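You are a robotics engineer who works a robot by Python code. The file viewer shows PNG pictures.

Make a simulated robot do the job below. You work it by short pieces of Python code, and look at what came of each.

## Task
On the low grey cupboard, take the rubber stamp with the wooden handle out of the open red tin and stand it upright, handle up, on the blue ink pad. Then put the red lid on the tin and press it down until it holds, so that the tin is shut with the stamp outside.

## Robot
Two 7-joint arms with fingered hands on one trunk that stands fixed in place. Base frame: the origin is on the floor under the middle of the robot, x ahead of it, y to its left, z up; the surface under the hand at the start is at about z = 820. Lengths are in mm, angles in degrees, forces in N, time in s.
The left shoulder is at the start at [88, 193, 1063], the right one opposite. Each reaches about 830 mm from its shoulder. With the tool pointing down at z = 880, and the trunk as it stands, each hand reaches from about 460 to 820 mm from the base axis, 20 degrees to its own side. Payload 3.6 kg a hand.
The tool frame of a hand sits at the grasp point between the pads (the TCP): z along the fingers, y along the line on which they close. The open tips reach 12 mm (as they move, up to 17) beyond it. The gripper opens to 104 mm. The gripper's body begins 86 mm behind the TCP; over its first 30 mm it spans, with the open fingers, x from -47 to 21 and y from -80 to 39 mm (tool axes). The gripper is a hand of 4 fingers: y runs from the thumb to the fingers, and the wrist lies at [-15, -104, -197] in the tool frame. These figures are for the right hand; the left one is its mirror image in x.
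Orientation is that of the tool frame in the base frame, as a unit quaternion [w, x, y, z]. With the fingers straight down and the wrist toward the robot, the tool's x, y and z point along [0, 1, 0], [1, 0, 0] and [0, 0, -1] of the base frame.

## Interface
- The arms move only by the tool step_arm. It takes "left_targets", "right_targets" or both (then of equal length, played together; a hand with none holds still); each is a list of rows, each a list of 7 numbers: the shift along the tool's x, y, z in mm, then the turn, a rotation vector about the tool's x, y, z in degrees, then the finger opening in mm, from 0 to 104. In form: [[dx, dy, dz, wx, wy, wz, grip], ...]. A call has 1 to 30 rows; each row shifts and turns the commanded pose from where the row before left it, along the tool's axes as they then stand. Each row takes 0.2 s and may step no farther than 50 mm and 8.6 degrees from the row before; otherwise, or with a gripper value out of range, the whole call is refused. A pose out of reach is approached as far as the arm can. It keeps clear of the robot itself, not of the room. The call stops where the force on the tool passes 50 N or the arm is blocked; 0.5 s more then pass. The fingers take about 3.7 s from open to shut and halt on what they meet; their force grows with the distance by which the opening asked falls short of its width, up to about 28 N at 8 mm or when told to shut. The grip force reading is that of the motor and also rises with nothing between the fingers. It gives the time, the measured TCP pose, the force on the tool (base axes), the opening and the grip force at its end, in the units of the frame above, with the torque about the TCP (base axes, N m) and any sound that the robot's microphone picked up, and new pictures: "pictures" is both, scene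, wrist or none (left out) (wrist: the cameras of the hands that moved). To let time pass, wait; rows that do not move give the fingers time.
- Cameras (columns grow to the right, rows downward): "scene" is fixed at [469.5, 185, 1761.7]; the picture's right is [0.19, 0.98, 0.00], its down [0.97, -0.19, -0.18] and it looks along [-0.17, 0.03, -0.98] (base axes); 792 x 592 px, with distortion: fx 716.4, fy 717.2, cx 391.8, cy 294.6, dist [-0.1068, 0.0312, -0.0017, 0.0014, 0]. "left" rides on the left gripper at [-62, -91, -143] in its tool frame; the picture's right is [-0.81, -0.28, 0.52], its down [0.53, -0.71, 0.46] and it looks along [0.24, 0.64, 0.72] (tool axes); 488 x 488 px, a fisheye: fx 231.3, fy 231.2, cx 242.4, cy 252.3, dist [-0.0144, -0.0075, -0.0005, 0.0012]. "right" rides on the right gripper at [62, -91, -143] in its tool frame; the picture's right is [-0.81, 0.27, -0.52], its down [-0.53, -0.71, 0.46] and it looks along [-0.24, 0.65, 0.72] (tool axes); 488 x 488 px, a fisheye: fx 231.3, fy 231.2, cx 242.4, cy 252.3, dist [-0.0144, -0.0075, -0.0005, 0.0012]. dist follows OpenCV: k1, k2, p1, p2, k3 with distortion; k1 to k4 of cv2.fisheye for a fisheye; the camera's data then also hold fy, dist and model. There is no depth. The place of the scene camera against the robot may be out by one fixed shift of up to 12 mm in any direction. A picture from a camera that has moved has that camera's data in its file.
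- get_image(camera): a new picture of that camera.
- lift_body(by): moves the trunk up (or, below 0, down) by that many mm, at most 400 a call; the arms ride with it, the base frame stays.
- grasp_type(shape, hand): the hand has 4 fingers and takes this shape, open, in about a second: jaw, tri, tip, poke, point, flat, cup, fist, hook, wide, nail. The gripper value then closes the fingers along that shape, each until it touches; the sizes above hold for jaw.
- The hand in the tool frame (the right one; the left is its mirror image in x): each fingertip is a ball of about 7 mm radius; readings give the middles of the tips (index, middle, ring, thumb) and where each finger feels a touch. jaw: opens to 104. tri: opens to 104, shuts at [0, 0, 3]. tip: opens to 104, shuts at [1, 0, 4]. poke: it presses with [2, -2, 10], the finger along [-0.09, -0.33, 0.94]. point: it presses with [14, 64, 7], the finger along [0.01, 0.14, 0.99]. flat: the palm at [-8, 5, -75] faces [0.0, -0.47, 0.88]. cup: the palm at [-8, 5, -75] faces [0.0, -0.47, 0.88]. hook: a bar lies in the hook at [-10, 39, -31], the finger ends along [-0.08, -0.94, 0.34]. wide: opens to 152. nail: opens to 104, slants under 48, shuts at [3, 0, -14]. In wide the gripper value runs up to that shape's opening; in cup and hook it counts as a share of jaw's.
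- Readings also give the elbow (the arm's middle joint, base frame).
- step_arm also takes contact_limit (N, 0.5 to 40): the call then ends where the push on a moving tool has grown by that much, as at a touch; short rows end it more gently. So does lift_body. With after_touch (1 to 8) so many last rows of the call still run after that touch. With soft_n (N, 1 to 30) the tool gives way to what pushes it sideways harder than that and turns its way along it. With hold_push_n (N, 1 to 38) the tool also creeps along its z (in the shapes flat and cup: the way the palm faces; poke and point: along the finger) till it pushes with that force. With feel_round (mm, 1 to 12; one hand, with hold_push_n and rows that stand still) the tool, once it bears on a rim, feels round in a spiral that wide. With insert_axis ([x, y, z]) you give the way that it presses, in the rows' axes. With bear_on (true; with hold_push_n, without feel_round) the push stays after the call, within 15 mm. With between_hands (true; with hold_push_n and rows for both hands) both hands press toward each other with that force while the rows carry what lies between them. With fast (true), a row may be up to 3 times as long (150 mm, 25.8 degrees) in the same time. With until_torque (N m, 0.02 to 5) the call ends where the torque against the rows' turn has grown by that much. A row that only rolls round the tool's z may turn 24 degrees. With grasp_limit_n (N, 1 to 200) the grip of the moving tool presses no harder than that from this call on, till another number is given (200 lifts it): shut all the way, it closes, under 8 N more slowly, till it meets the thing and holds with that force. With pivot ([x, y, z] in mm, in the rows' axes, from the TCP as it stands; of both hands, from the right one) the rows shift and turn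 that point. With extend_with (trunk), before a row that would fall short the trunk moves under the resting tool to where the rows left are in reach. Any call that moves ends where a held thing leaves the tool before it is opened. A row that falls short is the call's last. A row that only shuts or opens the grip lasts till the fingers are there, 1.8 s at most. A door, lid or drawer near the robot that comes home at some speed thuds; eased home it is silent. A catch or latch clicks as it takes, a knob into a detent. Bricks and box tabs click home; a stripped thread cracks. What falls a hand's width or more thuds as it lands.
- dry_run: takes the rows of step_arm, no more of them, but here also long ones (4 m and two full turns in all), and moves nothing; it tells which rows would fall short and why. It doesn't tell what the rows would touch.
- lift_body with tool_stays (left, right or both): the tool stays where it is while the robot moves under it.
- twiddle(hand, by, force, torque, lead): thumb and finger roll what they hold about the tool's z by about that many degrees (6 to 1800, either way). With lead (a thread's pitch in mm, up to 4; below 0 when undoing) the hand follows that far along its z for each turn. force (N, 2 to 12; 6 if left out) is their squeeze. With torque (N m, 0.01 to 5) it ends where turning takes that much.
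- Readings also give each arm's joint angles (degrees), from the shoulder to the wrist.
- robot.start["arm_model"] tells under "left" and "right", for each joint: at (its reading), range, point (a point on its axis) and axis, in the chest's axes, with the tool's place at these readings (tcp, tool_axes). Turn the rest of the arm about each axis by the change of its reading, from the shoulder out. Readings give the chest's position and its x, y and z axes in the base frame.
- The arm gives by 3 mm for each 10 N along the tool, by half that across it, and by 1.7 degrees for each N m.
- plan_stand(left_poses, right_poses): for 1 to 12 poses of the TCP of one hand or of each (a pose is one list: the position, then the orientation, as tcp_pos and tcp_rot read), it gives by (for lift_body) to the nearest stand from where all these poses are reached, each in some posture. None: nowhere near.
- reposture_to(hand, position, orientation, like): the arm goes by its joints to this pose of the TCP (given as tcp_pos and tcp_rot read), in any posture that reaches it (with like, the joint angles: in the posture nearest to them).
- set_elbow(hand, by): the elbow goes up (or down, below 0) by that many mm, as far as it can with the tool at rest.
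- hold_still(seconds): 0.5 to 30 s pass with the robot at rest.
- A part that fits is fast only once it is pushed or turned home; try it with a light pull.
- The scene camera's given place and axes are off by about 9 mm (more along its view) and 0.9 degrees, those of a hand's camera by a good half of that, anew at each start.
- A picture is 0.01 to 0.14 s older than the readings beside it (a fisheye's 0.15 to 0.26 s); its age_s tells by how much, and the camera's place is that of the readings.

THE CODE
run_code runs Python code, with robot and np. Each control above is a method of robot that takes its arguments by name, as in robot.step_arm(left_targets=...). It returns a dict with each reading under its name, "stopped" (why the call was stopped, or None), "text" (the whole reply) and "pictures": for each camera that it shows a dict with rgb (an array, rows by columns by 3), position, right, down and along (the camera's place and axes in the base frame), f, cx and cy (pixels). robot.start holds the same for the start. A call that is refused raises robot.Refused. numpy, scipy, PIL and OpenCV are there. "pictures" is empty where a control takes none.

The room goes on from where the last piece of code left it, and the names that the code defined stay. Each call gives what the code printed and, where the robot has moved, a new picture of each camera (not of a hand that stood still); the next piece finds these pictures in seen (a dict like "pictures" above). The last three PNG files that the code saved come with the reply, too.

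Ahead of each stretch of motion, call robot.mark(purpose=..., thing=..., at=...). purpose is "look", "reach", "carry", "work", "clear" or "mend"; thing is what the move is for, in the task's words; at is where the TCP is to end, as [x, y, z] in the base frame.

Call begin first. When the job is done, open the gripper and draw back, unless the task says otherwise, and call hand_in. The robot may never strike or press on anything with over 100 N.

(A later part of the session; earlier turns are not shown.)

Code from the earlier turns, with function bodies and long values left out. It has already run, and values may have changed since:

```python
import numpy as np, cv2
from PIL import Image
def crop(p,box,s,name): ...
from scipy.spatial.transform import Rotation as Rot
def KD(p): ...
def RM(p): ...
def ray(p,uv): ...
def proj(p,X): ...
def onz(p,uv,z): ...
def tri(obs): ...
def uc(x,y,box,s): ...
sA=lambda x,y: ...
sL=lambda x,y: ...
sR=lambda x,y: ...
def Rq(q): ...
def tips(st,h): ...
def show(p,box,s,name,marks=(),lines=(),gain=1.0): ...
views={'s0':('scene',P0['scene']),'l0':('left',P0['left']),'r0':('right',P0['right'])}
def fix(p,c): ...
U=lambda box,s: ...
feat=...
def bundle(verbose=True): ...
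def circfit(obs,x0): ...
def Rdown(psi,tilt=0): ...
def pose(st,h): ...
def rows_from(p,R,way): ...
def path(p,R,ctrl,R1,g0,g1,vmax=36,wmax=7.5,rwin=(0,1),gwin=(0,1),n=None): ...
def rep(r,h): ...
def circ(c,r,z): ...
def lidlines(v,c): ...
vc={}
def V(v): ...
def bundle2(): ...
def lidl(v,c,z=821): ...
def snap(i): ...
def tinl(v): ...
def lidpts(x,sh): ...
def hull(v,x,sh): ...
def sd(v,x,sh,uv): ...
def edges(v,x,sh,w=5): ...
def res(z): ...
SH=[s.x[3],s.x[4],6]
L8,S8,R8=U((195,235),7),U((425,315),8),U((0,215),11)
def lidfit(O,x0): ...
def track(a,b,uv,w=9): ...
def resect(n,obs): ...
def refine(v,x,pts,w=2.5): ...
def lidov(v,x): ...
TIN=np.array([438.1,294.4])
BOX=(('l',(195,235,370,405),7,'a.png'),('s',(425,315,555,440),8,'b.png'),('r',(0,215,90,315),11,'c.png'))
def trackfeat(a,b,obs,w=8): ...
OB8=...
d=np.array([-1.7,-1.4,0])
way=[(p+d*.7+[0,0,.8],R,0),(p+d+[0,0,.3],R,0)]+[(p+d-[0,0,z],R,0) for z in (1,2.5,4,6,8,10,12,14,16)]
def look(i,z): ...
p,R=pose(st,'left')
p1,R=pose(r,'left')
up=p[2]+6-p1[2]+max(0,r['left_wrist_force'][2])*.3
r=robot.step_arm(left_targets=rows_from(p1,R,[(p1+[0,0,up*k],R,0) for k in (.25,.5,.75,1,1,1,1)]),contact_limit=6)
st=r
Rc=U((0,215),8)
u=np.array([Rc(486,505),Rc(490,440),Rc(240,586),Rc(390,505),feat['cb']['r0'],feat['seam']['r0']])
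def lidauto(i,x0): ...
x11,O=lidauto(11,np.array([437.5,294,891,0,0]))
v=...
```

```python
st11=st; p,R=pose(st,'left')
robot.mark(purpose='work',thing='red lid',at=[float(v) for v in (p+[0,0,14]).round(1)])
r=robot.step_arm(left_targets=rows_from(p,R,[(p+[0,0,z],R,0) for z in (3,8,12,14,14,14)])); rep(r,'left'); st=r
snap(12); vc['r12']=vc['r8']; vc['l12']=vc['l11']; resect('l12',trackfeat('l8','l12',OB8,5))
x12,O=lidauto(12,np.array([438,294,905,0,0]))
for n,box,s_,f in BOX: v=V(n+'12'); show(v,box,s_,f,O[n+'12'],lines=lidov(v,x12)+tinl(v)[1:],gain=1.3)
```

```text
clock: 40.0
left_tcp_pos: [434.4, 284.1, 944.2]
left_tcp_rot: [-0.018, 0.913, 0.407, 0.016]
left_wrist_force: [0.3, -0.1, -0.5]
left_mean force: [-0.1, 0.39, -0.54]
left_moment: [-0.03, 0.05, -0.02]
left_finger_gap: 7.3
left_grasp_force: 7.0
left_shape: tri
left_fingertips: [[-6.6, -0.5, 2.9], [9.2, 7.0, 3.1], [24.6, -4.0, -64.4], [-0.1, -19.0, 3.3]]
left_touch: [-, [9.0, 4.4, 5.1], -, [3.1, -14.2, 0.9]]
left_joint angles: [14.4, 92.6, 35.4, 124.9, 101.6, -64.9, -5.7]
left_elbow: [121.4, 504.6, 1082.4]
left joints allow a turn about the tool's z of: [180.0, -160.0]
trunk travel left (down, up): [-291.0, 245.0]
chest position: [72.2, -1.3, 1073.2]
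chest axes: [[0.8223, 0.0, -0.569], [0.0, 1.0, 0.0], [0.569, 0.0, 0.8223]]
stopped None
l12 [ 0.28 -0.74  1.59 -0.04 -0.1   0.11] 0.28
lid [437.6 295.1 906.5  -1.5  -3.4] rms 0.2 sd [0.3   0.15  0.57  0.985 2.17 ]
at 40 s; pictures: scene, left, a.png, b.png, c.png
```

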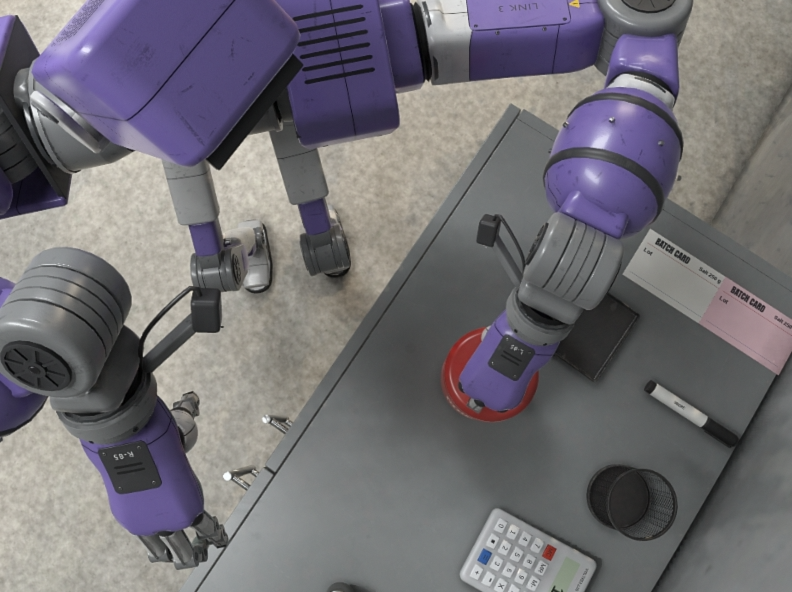

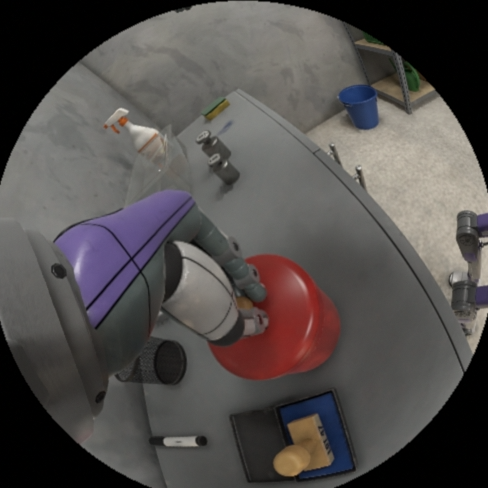

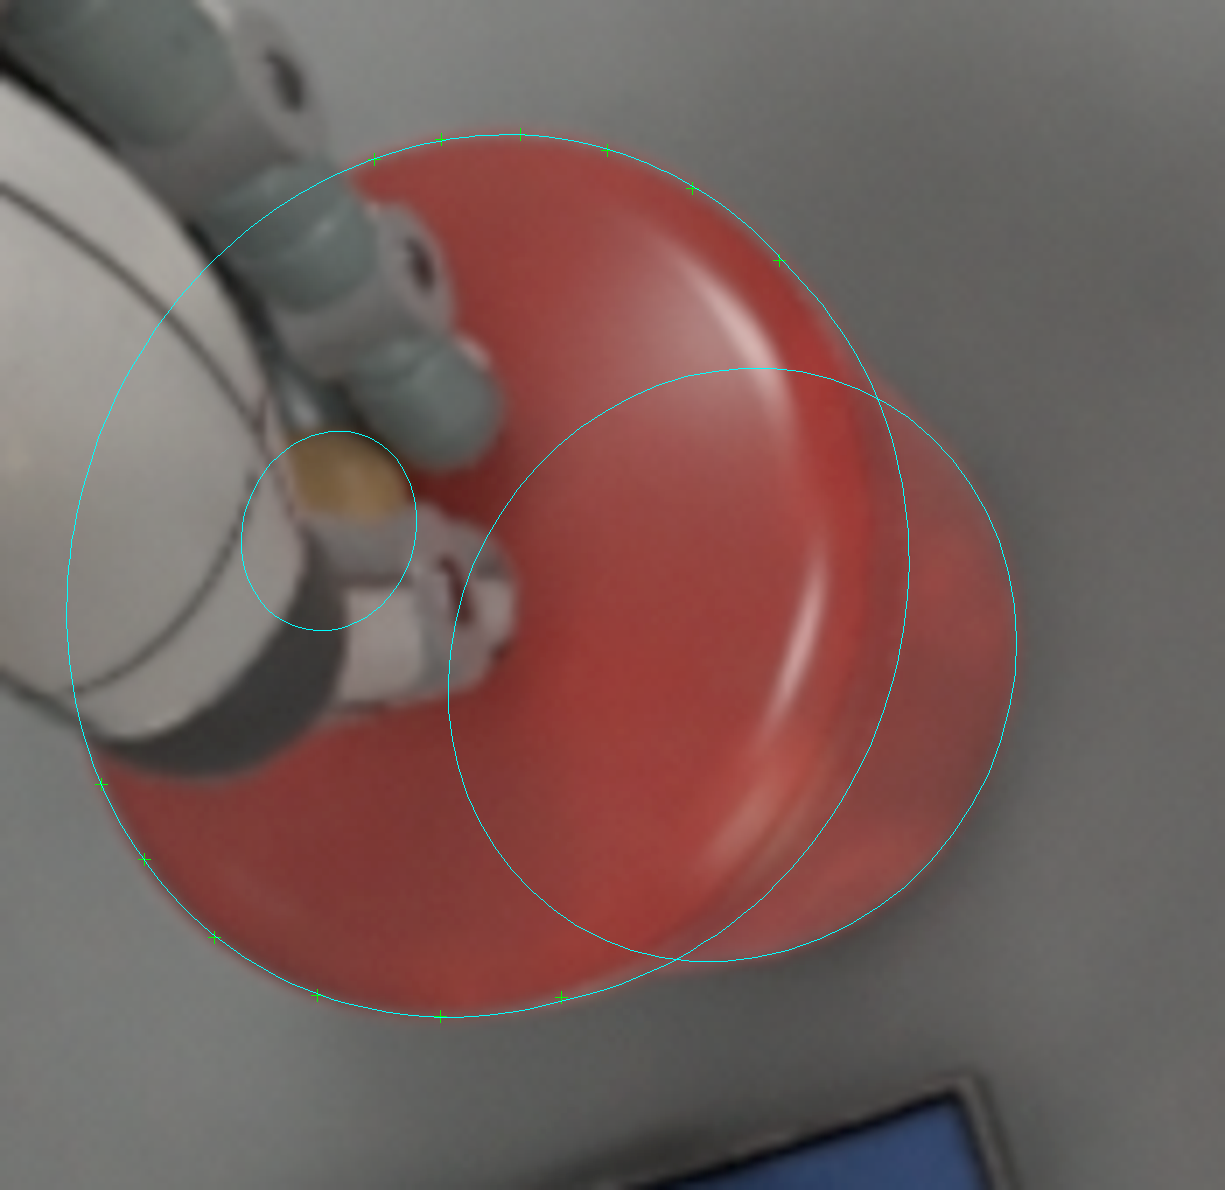

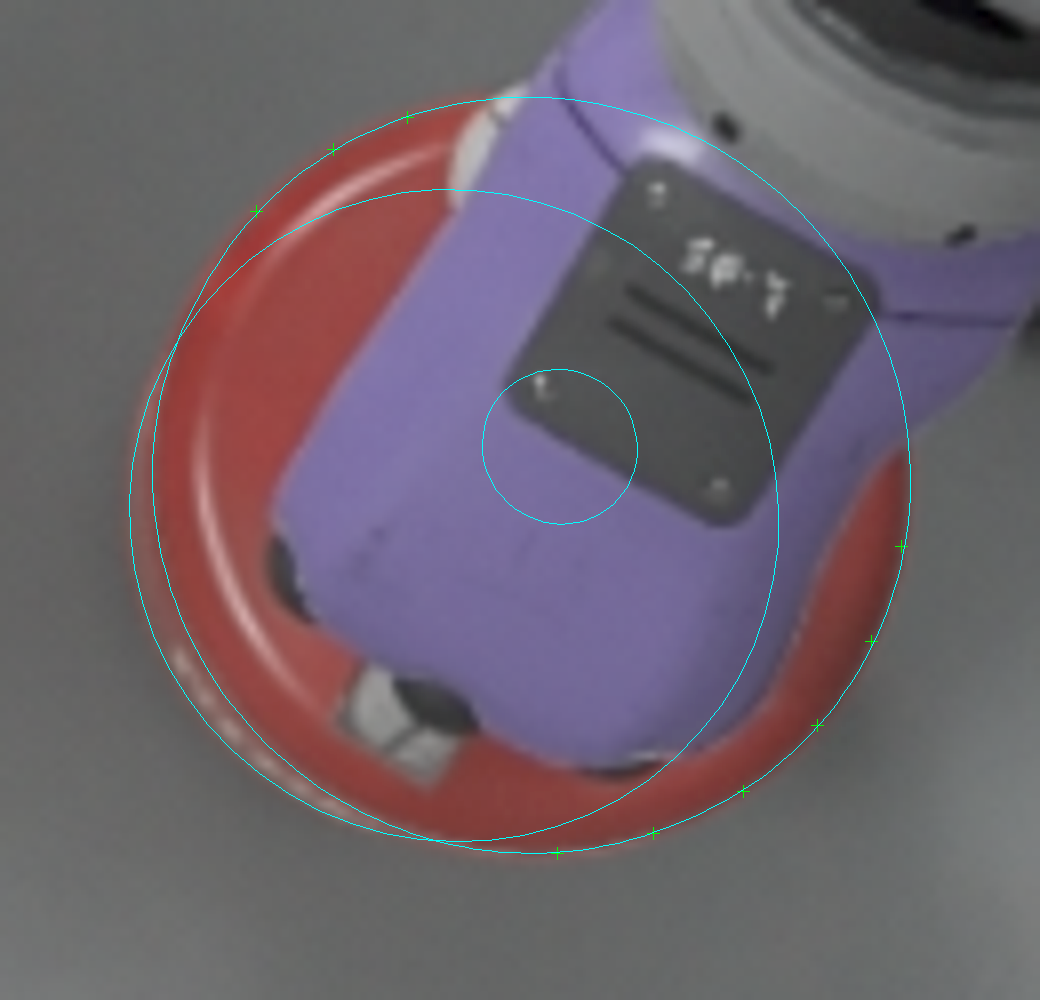

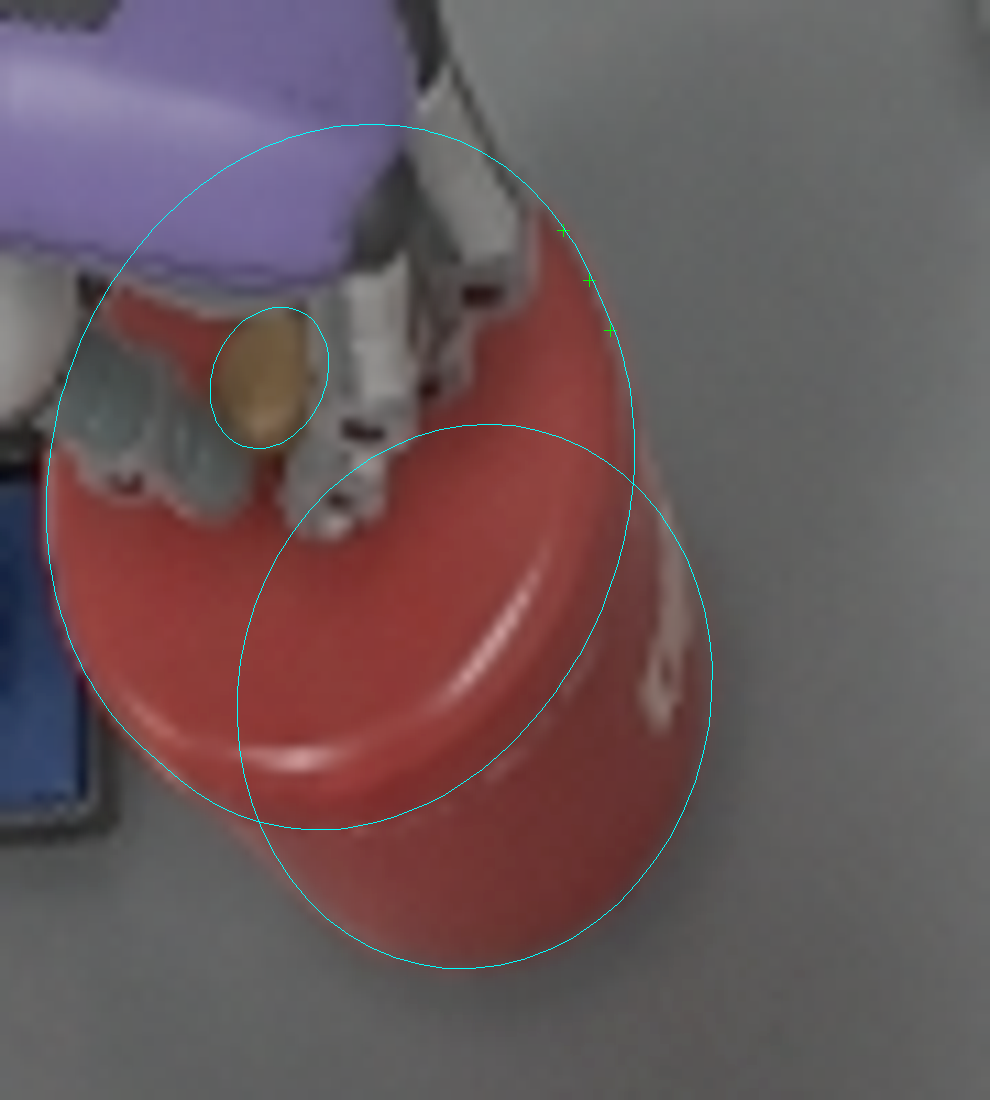

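```python
p,R=pose(st,'left'); c0=x12[:3].copy(); dR=Rot.from_rotvec(np.radians([.9,2.4,0])).as_matrix()
TIN=np.array([437.9,294.3]); off=dR@(p-c0); R1=dR@R
way=[(np.r_[TIN,z]+off,R1,0) for z in (904.5,902.5,900.5,898.5,896.5,894.5,892.5,890.5,888.5,887,885.5,884,882.5,881)]
robot.mark(purpose='work',thing='red lid',at=[float(v) for v in (np.r_[TIN,887]+off).round(1)])
r=robot.step_arm(left_targets=rows_from(p,R,way),contact_limit=7); rep(r,'left'); st=r
snap(13); vc['r13']=vc['r8']; vc['l13']=vc['l11']; resect('l13',trackfeat('l8','l13',OB8,5))
x13,O=lidauto(13,np.r_[TIN,st['left_tcp_pos'][2]-37,0,0])
for n,box,s_,f in BOX: v=V(n+'13'); show(v,box,s_,f,O[n+'13'],lines=lidov(v,x13)+tinl(v)[1:],gain=1.3)
```

```text
clock: 43.2
left_tcp_pos: [435.8, 281.8, 923.2]
left_tcp_rot: [-0.032, 0.912, 0.408, 0.004]
left_wrist_force: [-0.5, -0.2, 1.1]
left_moment: [-0.01, -0.07, -0.08]
left_finger_gap: 6.3
left_grasp_force: 15.8
left_shape: tri
left_fingertips: [[-6.1, -3.2, 0.2], [10.7, 8.2, 2.5], [24.6, -4.0, -64.4], [0.3, -16.8, 3.2]]
left_touch: [[-1.3, -3.6, -0.2], [8.8, 4.9, 6.5], -, [3.8, -13.0, 0.8]]
left_joint angles: [12.0, 95.0, 33.0, 124.7, 100.6, -61.8, -5.1]
left_elbow: [128.0, 502.6, 1091.5]
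left joints allow a turn about the tool's z of: [180.0, -160.0]
trunk travel left (down, up): [-291.0, 245.0]
chest position: [72.0, -1.4, 1073.2]
chest axes: [[0.8224, 0.0, -0.5689], [0.0, 1.0, 0.0001], [0.5689, -0.0001, 0.8224]]
heard: snap
stopped in row 14 (left hand): the force on the tool changed by as much as was asked; the commanded pose now lies on the row's line, as far along as the tool got
stopped stopped in row 14 (left hand): the force on the tool changed by as much as was asked; the commanded pose now lies on the row's line, as far along as the tool got
l13 [-0.29 -0.52  1.45 -0.08 -0.13  0.14] 0.38
lid [439.5 292.6 887.2  -1.3  -1.4] rms 0.15 sd [0.33  0.145 0.625 0.91  2.155]
at 43 s; pictures: scene, left, a.png, b.png, c.png
```

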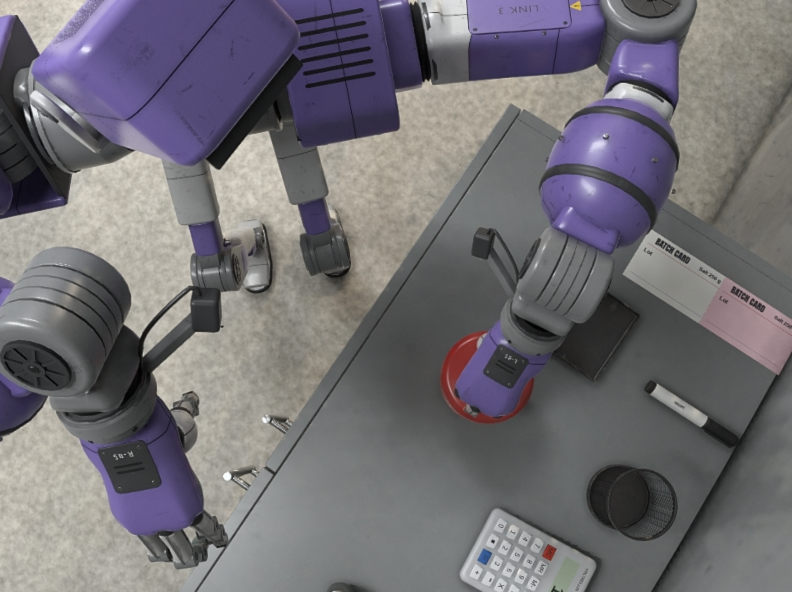

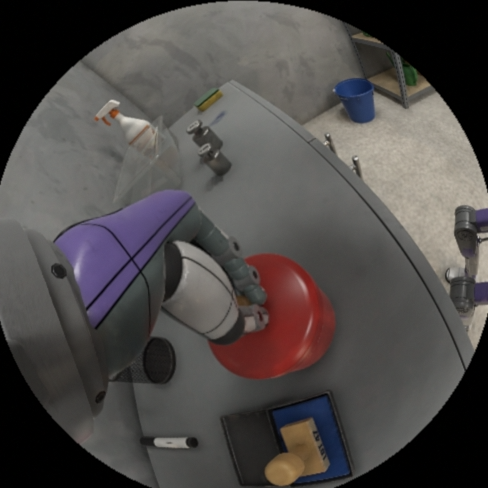

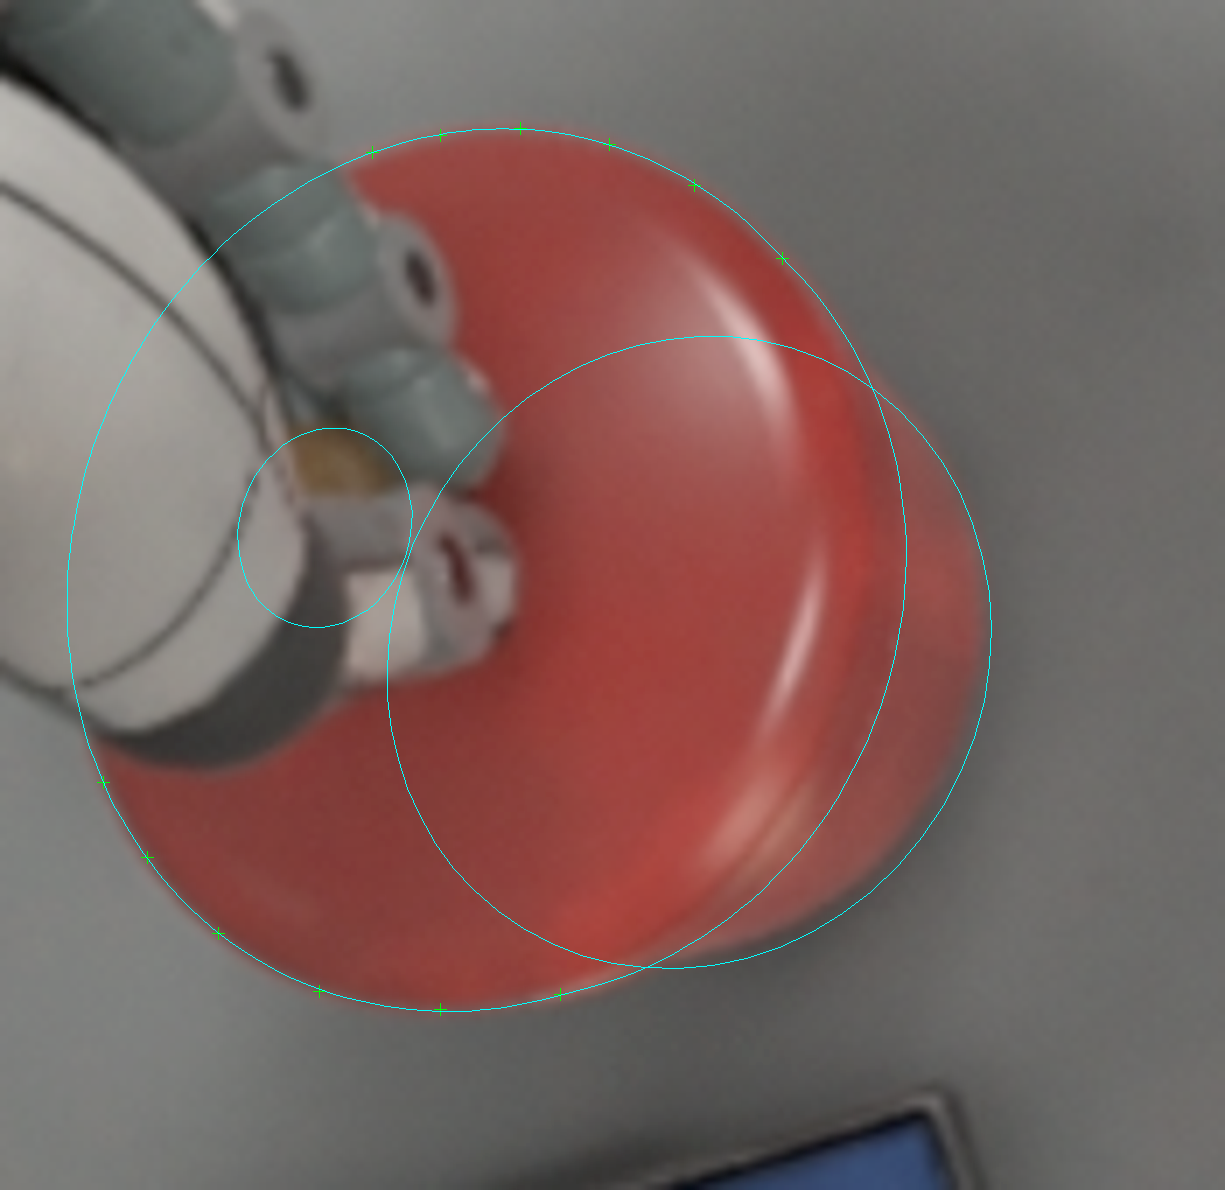

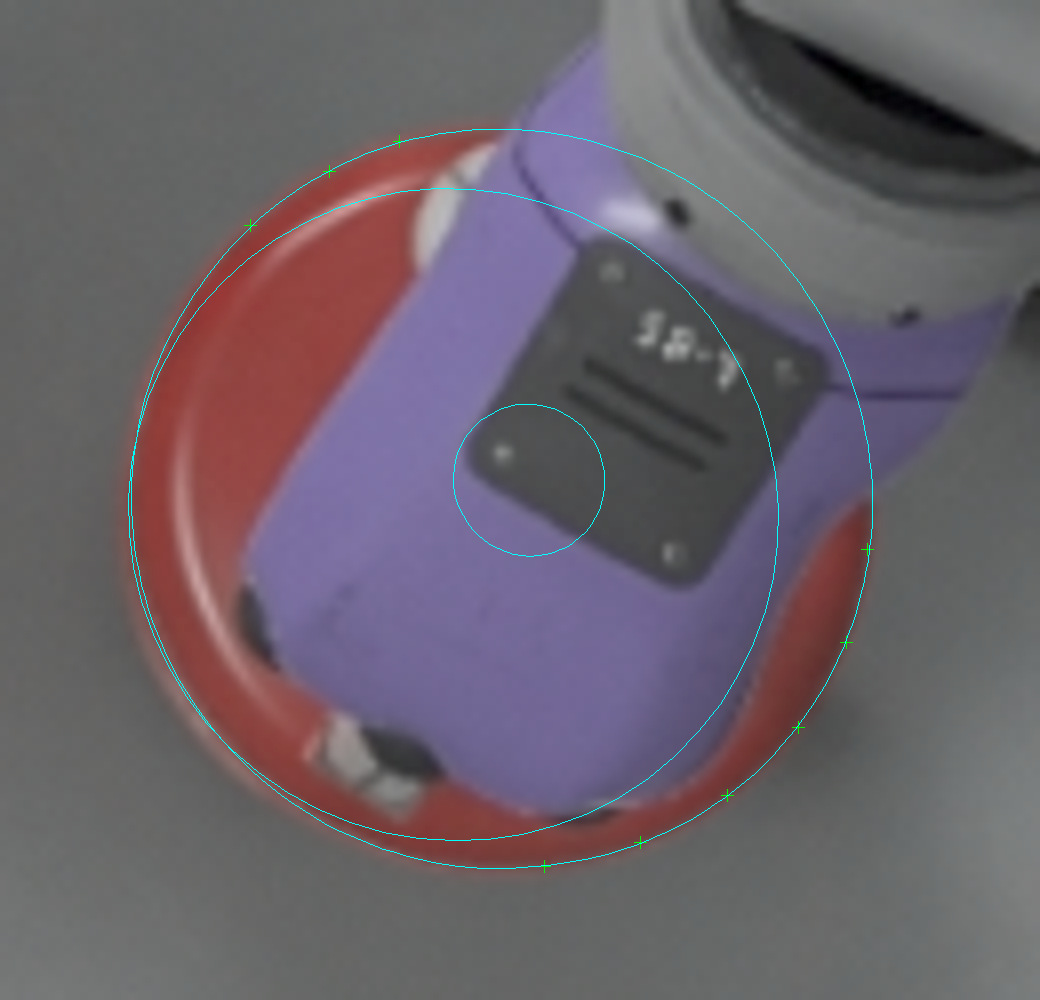

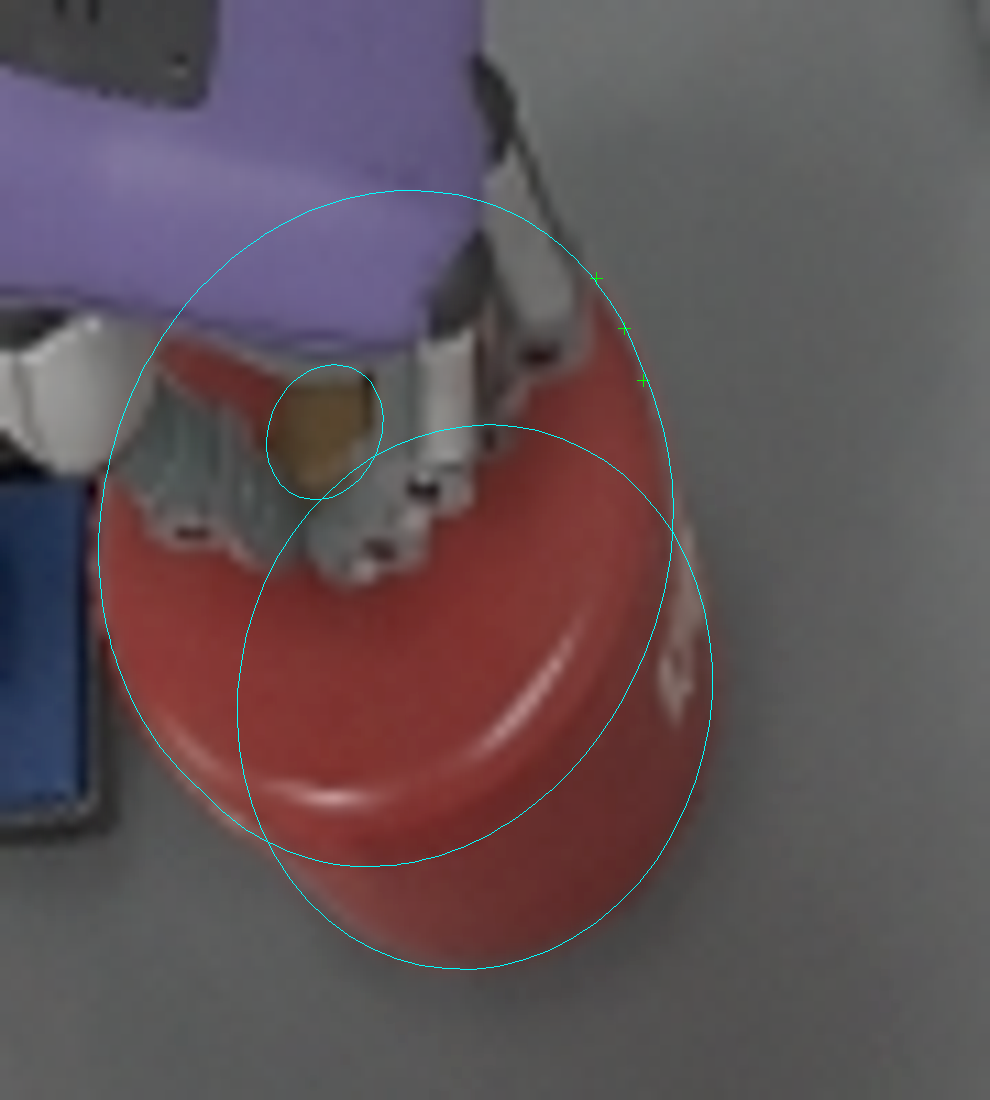

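```python
st13=st; p,R=pose(st,'left')
robot.mark(purpose='work',thing='red lid',at=[float(v) for v in (p+[0,0,9]).round(1)])
r=robot.step_arm(left_targets=rows_from(p,R,[(p+[0,0,z],R,0) for z in (1.5,4,7,9,9,9,9,9)])); rep(r,'left'); st=r
snap(14)
for n,box,s_,f in (('l',(195,235,370,440),4,'a.png'),('r',(0,215,90,315),8,'c.png')):
    Image.fromarray(np.hstack([show(views[n+i][1],box,s_,f,gain=1.5) for i in ('13','14')])).save(f)
u=np.array([R8(676,680),R8(330,797),R8(525,715)]); print((track('r13','r14',u,3)-u).round(2))
```

```text
clock: 44.8
left_tcp_pos: [434.9, 284.0, 933.0]
left_tcp_rot: [-0.034, 0.912, 0.409, 0.0]
left_wrist_force: [-0.1, 0.4, -1.1]
left_mean force: [0.26, -0.03, -0.52]
left_moment: [-0.01, 0.0, -0.01]
left_finger_gap: 8.0
left_grasp_force: 7.1
left_shape: tri
left_fingertips: [[-6.2, 0.7, 2.1], [9.5, 7.2, 2.3], [24.6, -4.0, -64.4], [0.4, -19.9, 3.0]]
left_touch: [-, [7.9, 4.0, 5.0], -, [3.3, -15.3, 1.5]]
left_joint angles: [13.0, 95.6, 33.7, 124.1, 102.2, -63.3, -5.2]
left_elbow: [129.3, 503.0, 1098.5]
left joints allow a turn about the tool's z of: [180.0, -160.0]
trunk travel left (down, up): [-291.0, 245.0]
chest position: [72.2, -1.3, 1073.2]
chest axes: [[0.8223, 0.0, -0.569], [0.0, 1.0, 0.0], [0.569, 0.0, 0.8223]]
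heard: pop
stopped None
[[-0.7   0.98]
 [-1.89 -1.2 ]
 [-2.67 -0.86]]
at 45 s; pictures: scene, left, a.png, c.png
```

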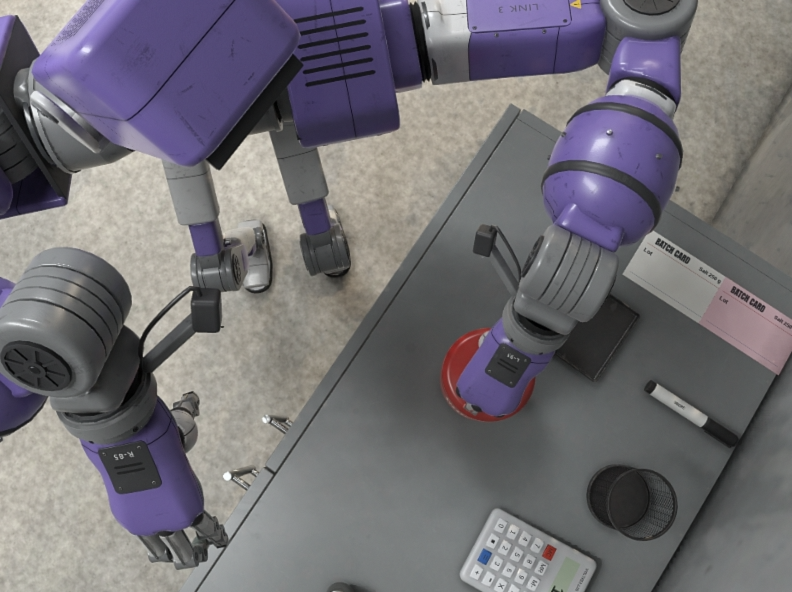

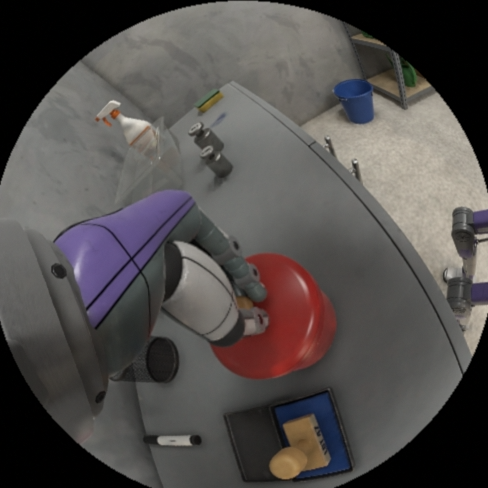

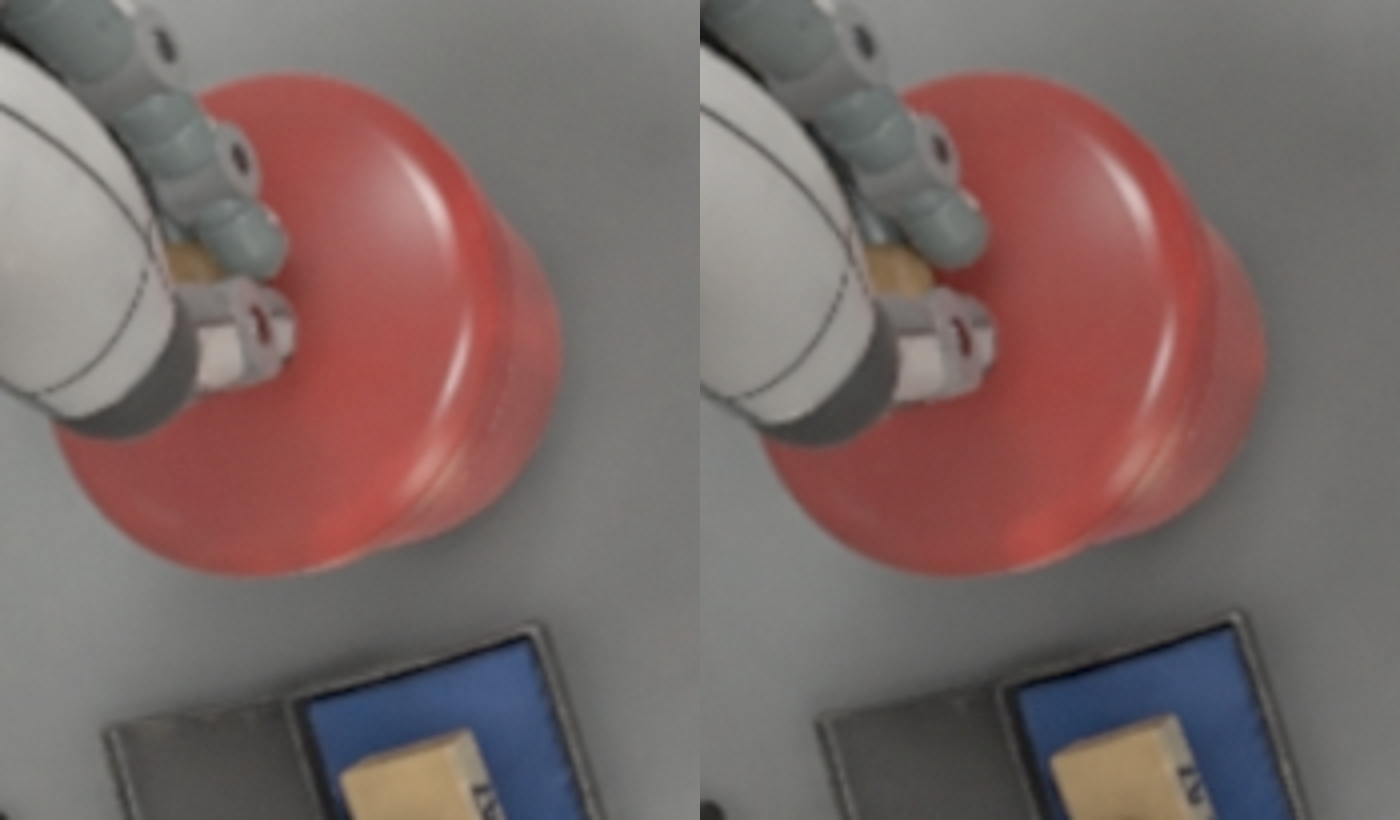

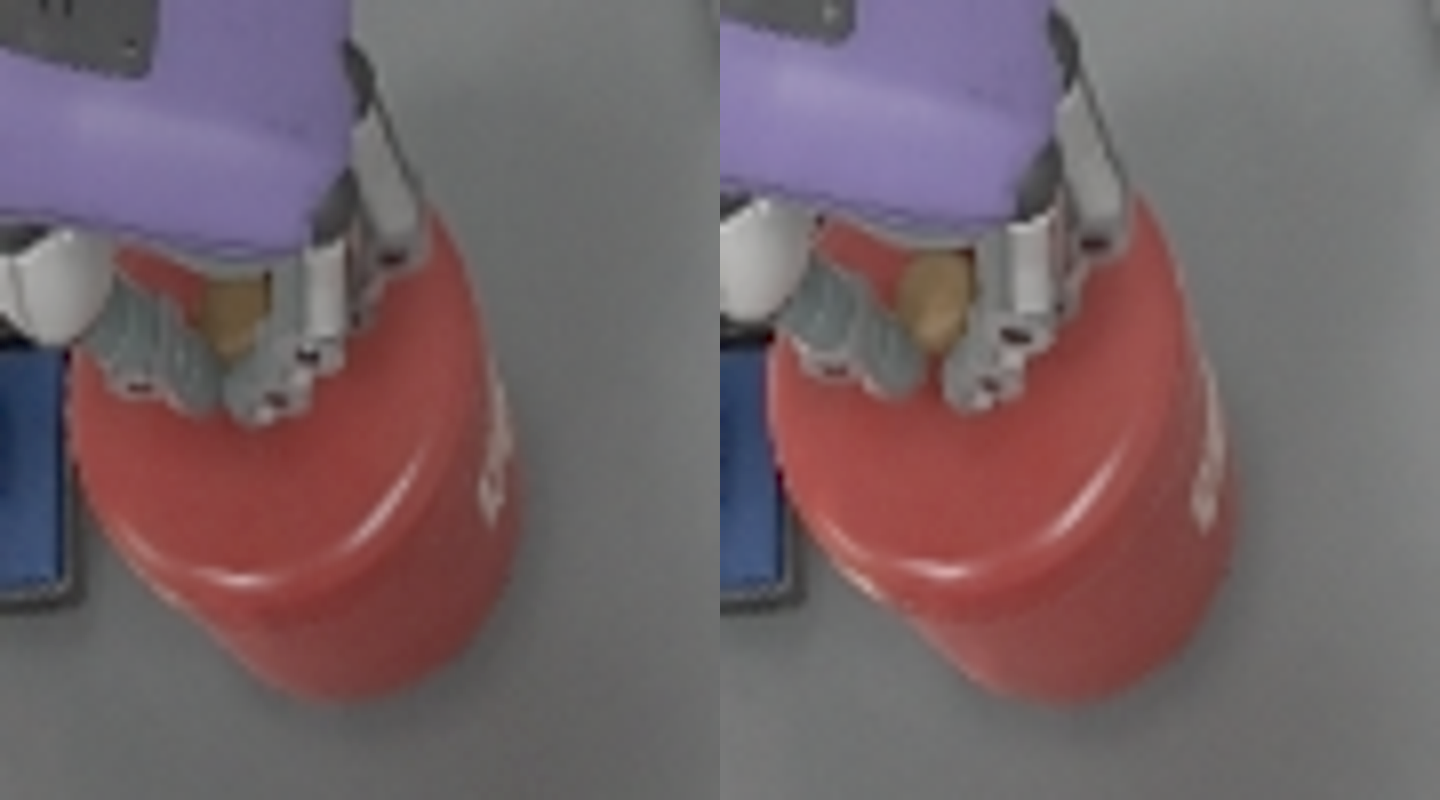

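```python
p,R=pose(st,'left')
robot.mark(purpose='mend',thing='red lid',at=[float(v) for v in (p+[0,0,13]).round(1)])
r=robot.step_arm(left_targets=rows_from(p,R,[(p+[0,0,z],R,0) for z in (3,7.5,11,13)])); rep(r,'left'); st=r
def meas(i,z):
    snap(i); vc['r%d'%i]=vc['r8']; vc['l%d'%i]=vc['l11']; resect('l%d'%i,trackfeat('l8','l%d'%i,OB8,5))
    x,O=lidauto(i,np.r_[TIN,z,0,0]); x,O=lidauto(i,x)
    for n,box,s_,f in BOX: v=V(n+str(i)); show(v,box,s_,f,O[n+str(i)],lines=lidov(v,x)+tinl(v)[1:],gain=1.3)
    return x
x15=meas(15,907)
```

```text
clock: 46.1
left_tcp_pos: [434.9, 282.2, 947.0]
left_tcp_rot: [-0.034, 0.912, 0.409, 0.0]
left_wrist_force: [0.1, 0.8, -0.1]
left_moment: [-0.01, -0.02, -0.01]
left_finger_gap: 8.9
left_grasp_force: 15.3
left_shape: tri
left_fingertips: [[-7.1, -0.8, 0.8], [9.1, 7.9, 2.6], [24.6, -4.0, -64.4], [0.1, -17.2, 1.8]]
left_touch: [-, [7.7, 5.5, 5.8], -, [2.0, -13.8, 1.2]]
left_joint angles: [14.0, 96.6, 34.6, 123.4, 104.0, -64.5, -5.2]
left_elbow: [129.0, 499.7, 1102.6]
left joints allow a turn about the tool's z of: [170.0, -160.0]
trunk travel left (down, up): [-291.0, 245.0]
chest position: [72.1, -1.2, 1073.2]
chest axes: [[0.8223, 0.0, -0.569], [0.0, 1.0, -0.0001], [0.569, 0.0001, 0.8223]]
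stopped None
l15 [ 0.4  -0.45  0.27 -0.06 -0.06  0.07] 0.31
lid [437.3 292.9 909.1  -1.6   1. ] rms 0.17 sd [0.31  0.145 0.615 0.965 2.11 ]
lid [ 4.373e+02  2.929e+02  9.091e+02 -1.500e+00  8.000e-01] rms 0.19 sd [0.32  0.145 0.625 0.97  2.16 ]
at 46 s; pictures: scene, left, a.png, b.png, c.png
```

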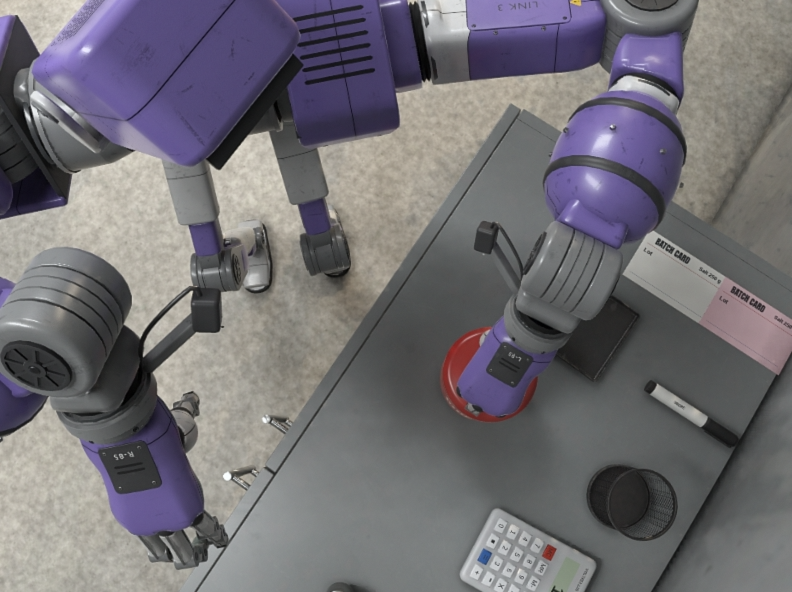

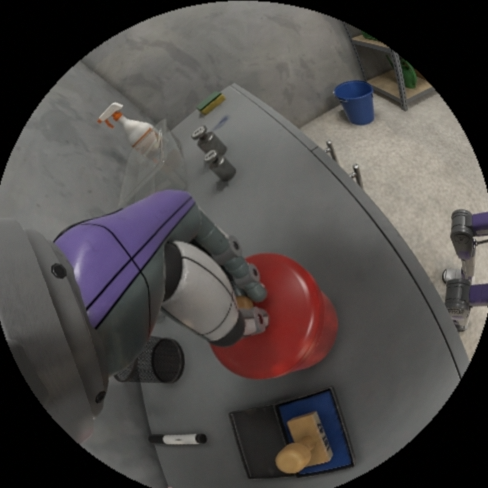

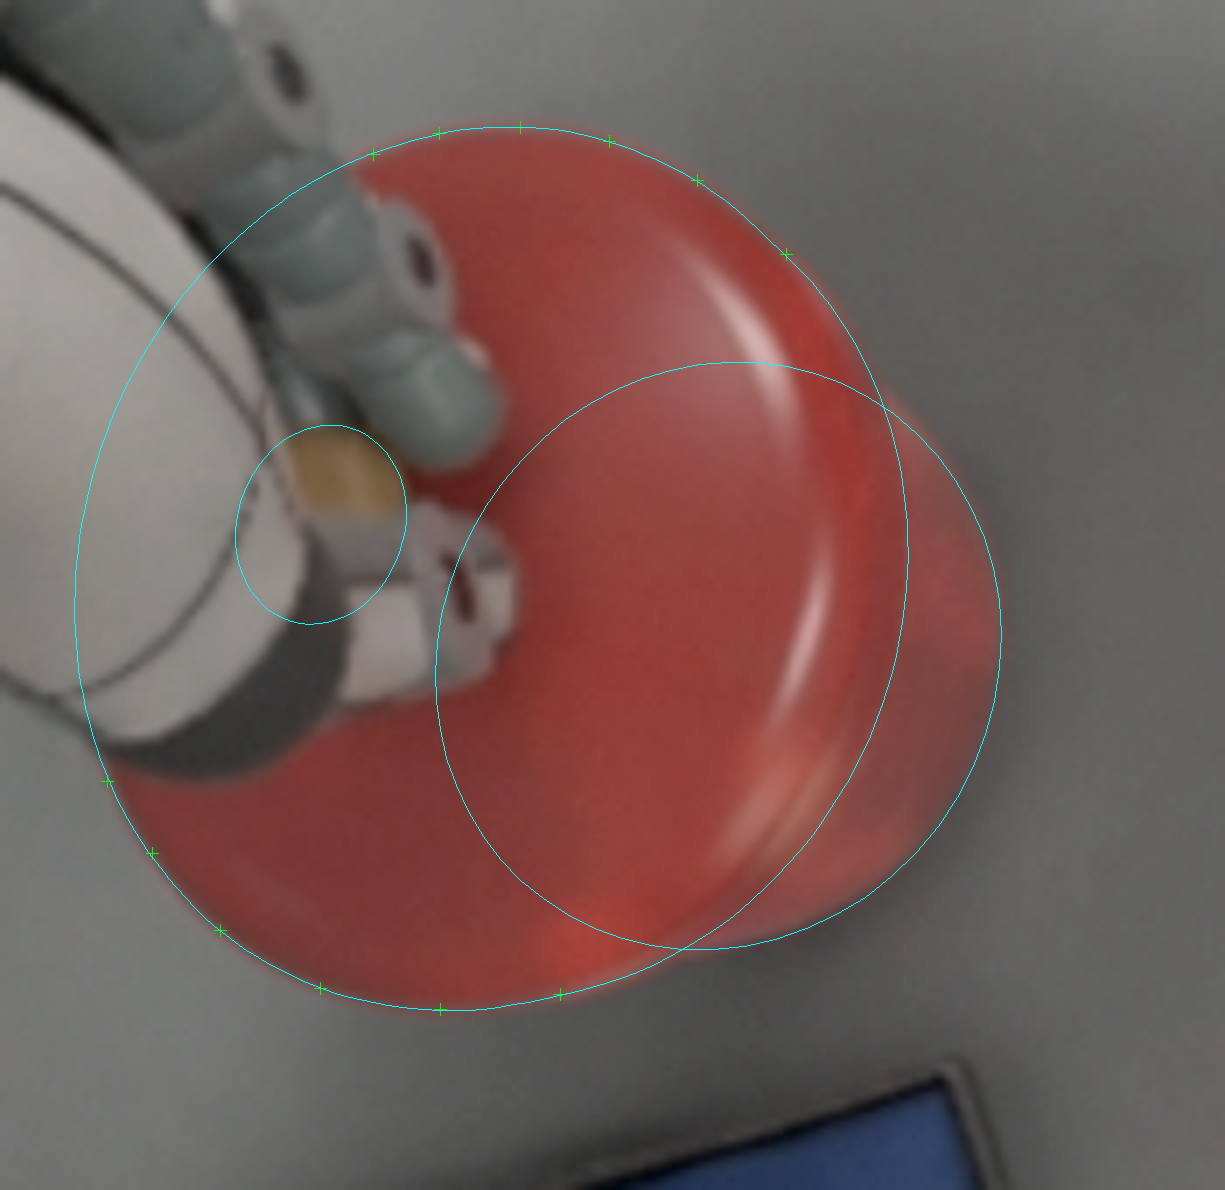

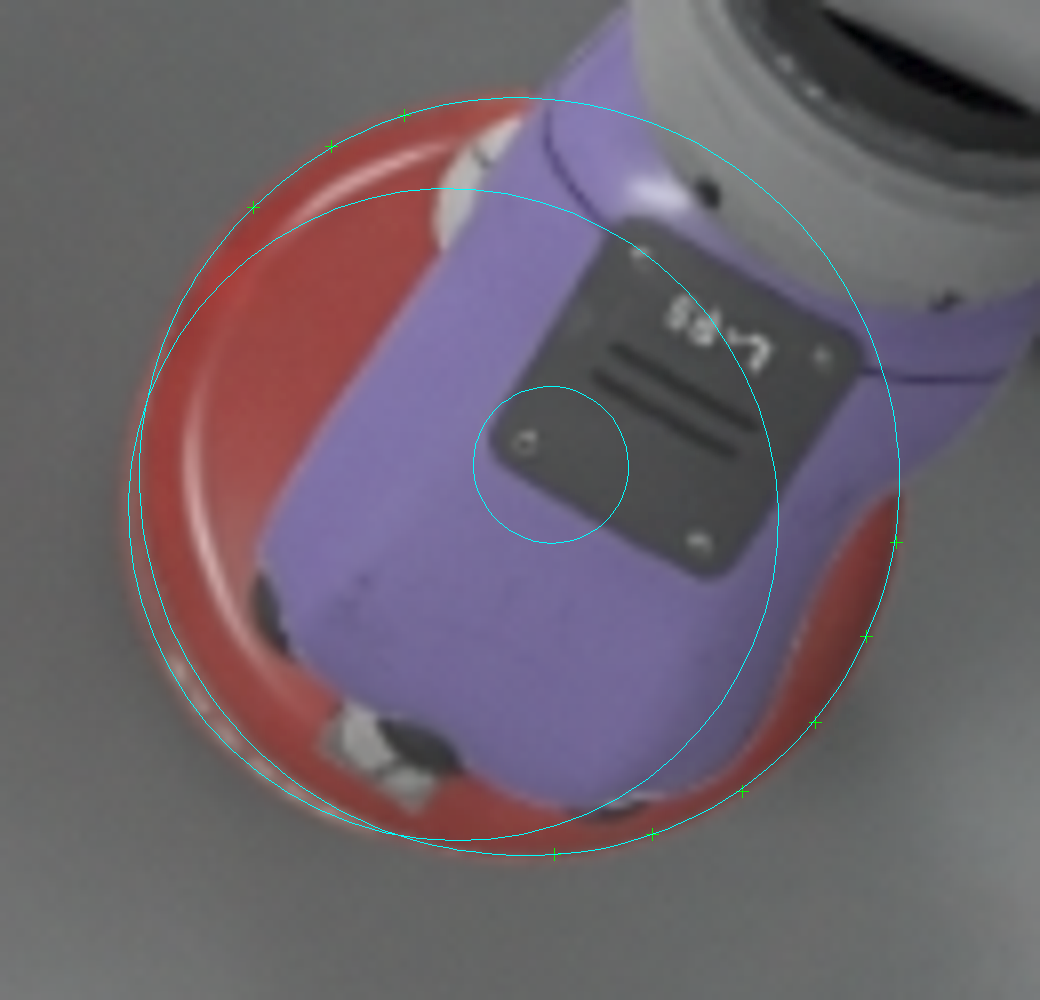

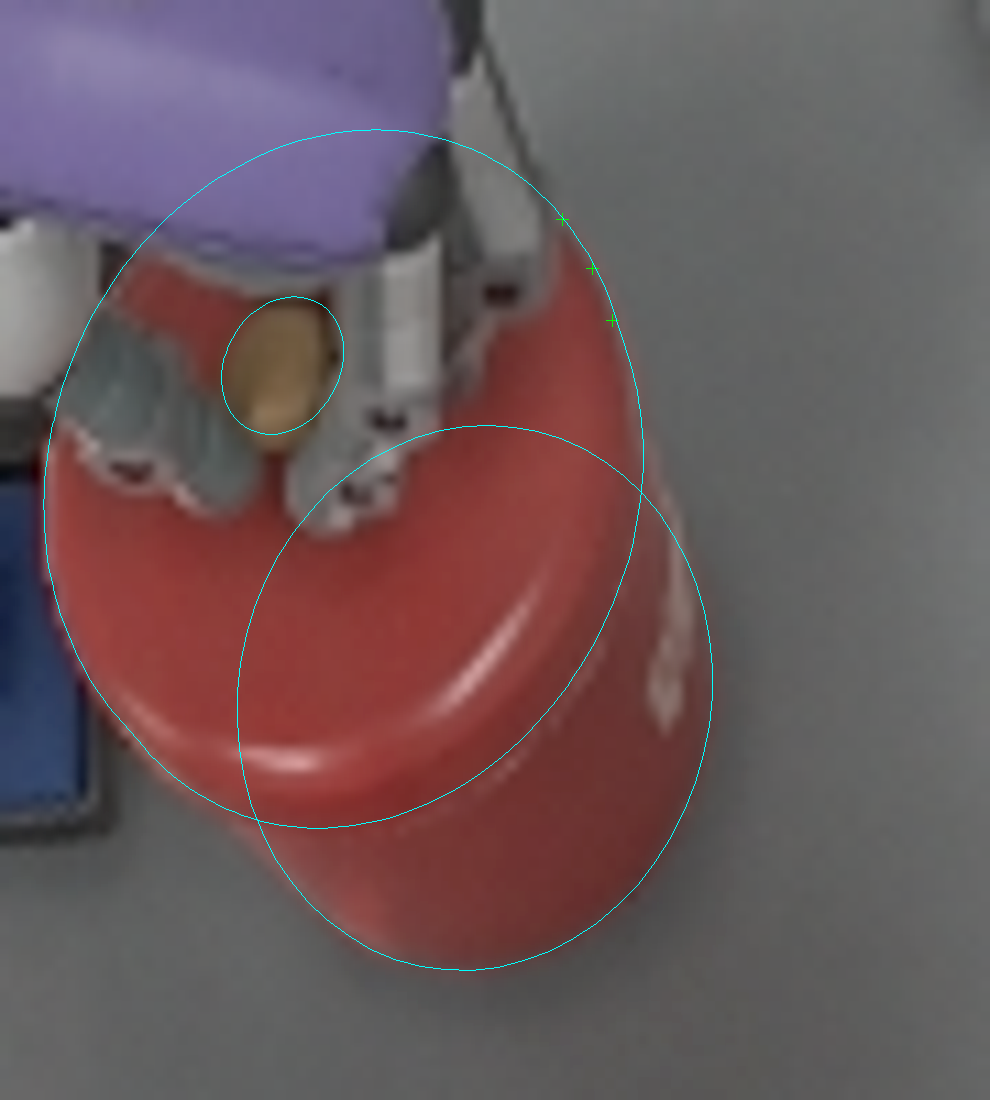

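```python
p,R=pose(st,'left'); TIN=np.array([437.7,293.5]); off=p-x15[:3]
robot.mark(purpose='mend',thing='red lid',at=[float(v) for v in (np.r_[TIN,888]+off).round(1)])
way=[(np.r_[TIN,z]+off,R,0) for z in (906,903,900.5,898,895.5,893,891,889.5,888.3)]
r=robot.step_arm(left_targets=rows_from(p,R,way),contact_limit=3); rep(r,'left'); st=r
x16=meas(16,st['left_tcp_pos'][2]-37.5)
```

```text
clock: 48.3
left_tcp_pos: [436.3, 284.0, 925.1]
left_tcp_rot: [-0.034, 0.912, 0.409, 0.001]
left_wrist_force: [-0.2, -0.3, 2.0]
left_moment: [0.05, -0.08, 0.05]
left_finger_gap: 6.7
left_grasp_force: 11.2
left_shape: tri
left_fingertips: [[-7.7, -1.9, 1.2], [8.2, 8.2, 3.6], [24.6, -4.0, -64.4], [0.3, -16.5, 2.9]]
left_touch: [[-1.7, -3.3, 0.0], [9.0, 5.0, 5.5], -, [0.7, -13.9, 2.2]]
left_joint angles: [12.4, 95.5, 32.7, 124.2, 101.2, -62.0, -5.3]
left_elbow: [130.2, 502.9, 1094.2]
left joints allow a turn about the tool's z of: [180.0, -160.0]
trunk travel left (down, up): [-291.0, 245.0]
chest position: [72.0, -1.4, 1073.2]
chest axes: [[0.8224, 0.0, -0.5689], [0.0, 1.0, 0.0001], [0.5689, -0.0001, 0.8224]]
stopped None
l16 [ 0.43 -0.58  0.87  0.02 -0.1   0.02] 0.37
lid [ 4.388e+02  2.926e+02  8.890e+02 -8.000e-01  4.000e-01] rms 0.19 sd [0.355 0.145 0.645 0.935 2.23 ]
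lid [ 4.389e+02  2.926e+02  8.889e+02 -7.000e-01  1.000e-01] rms 0.18 sd [0.36  0.145 0.655 0.925 2.24 ]
at 48 s; pictures: scene, left, a.png, b.png, c.png
```

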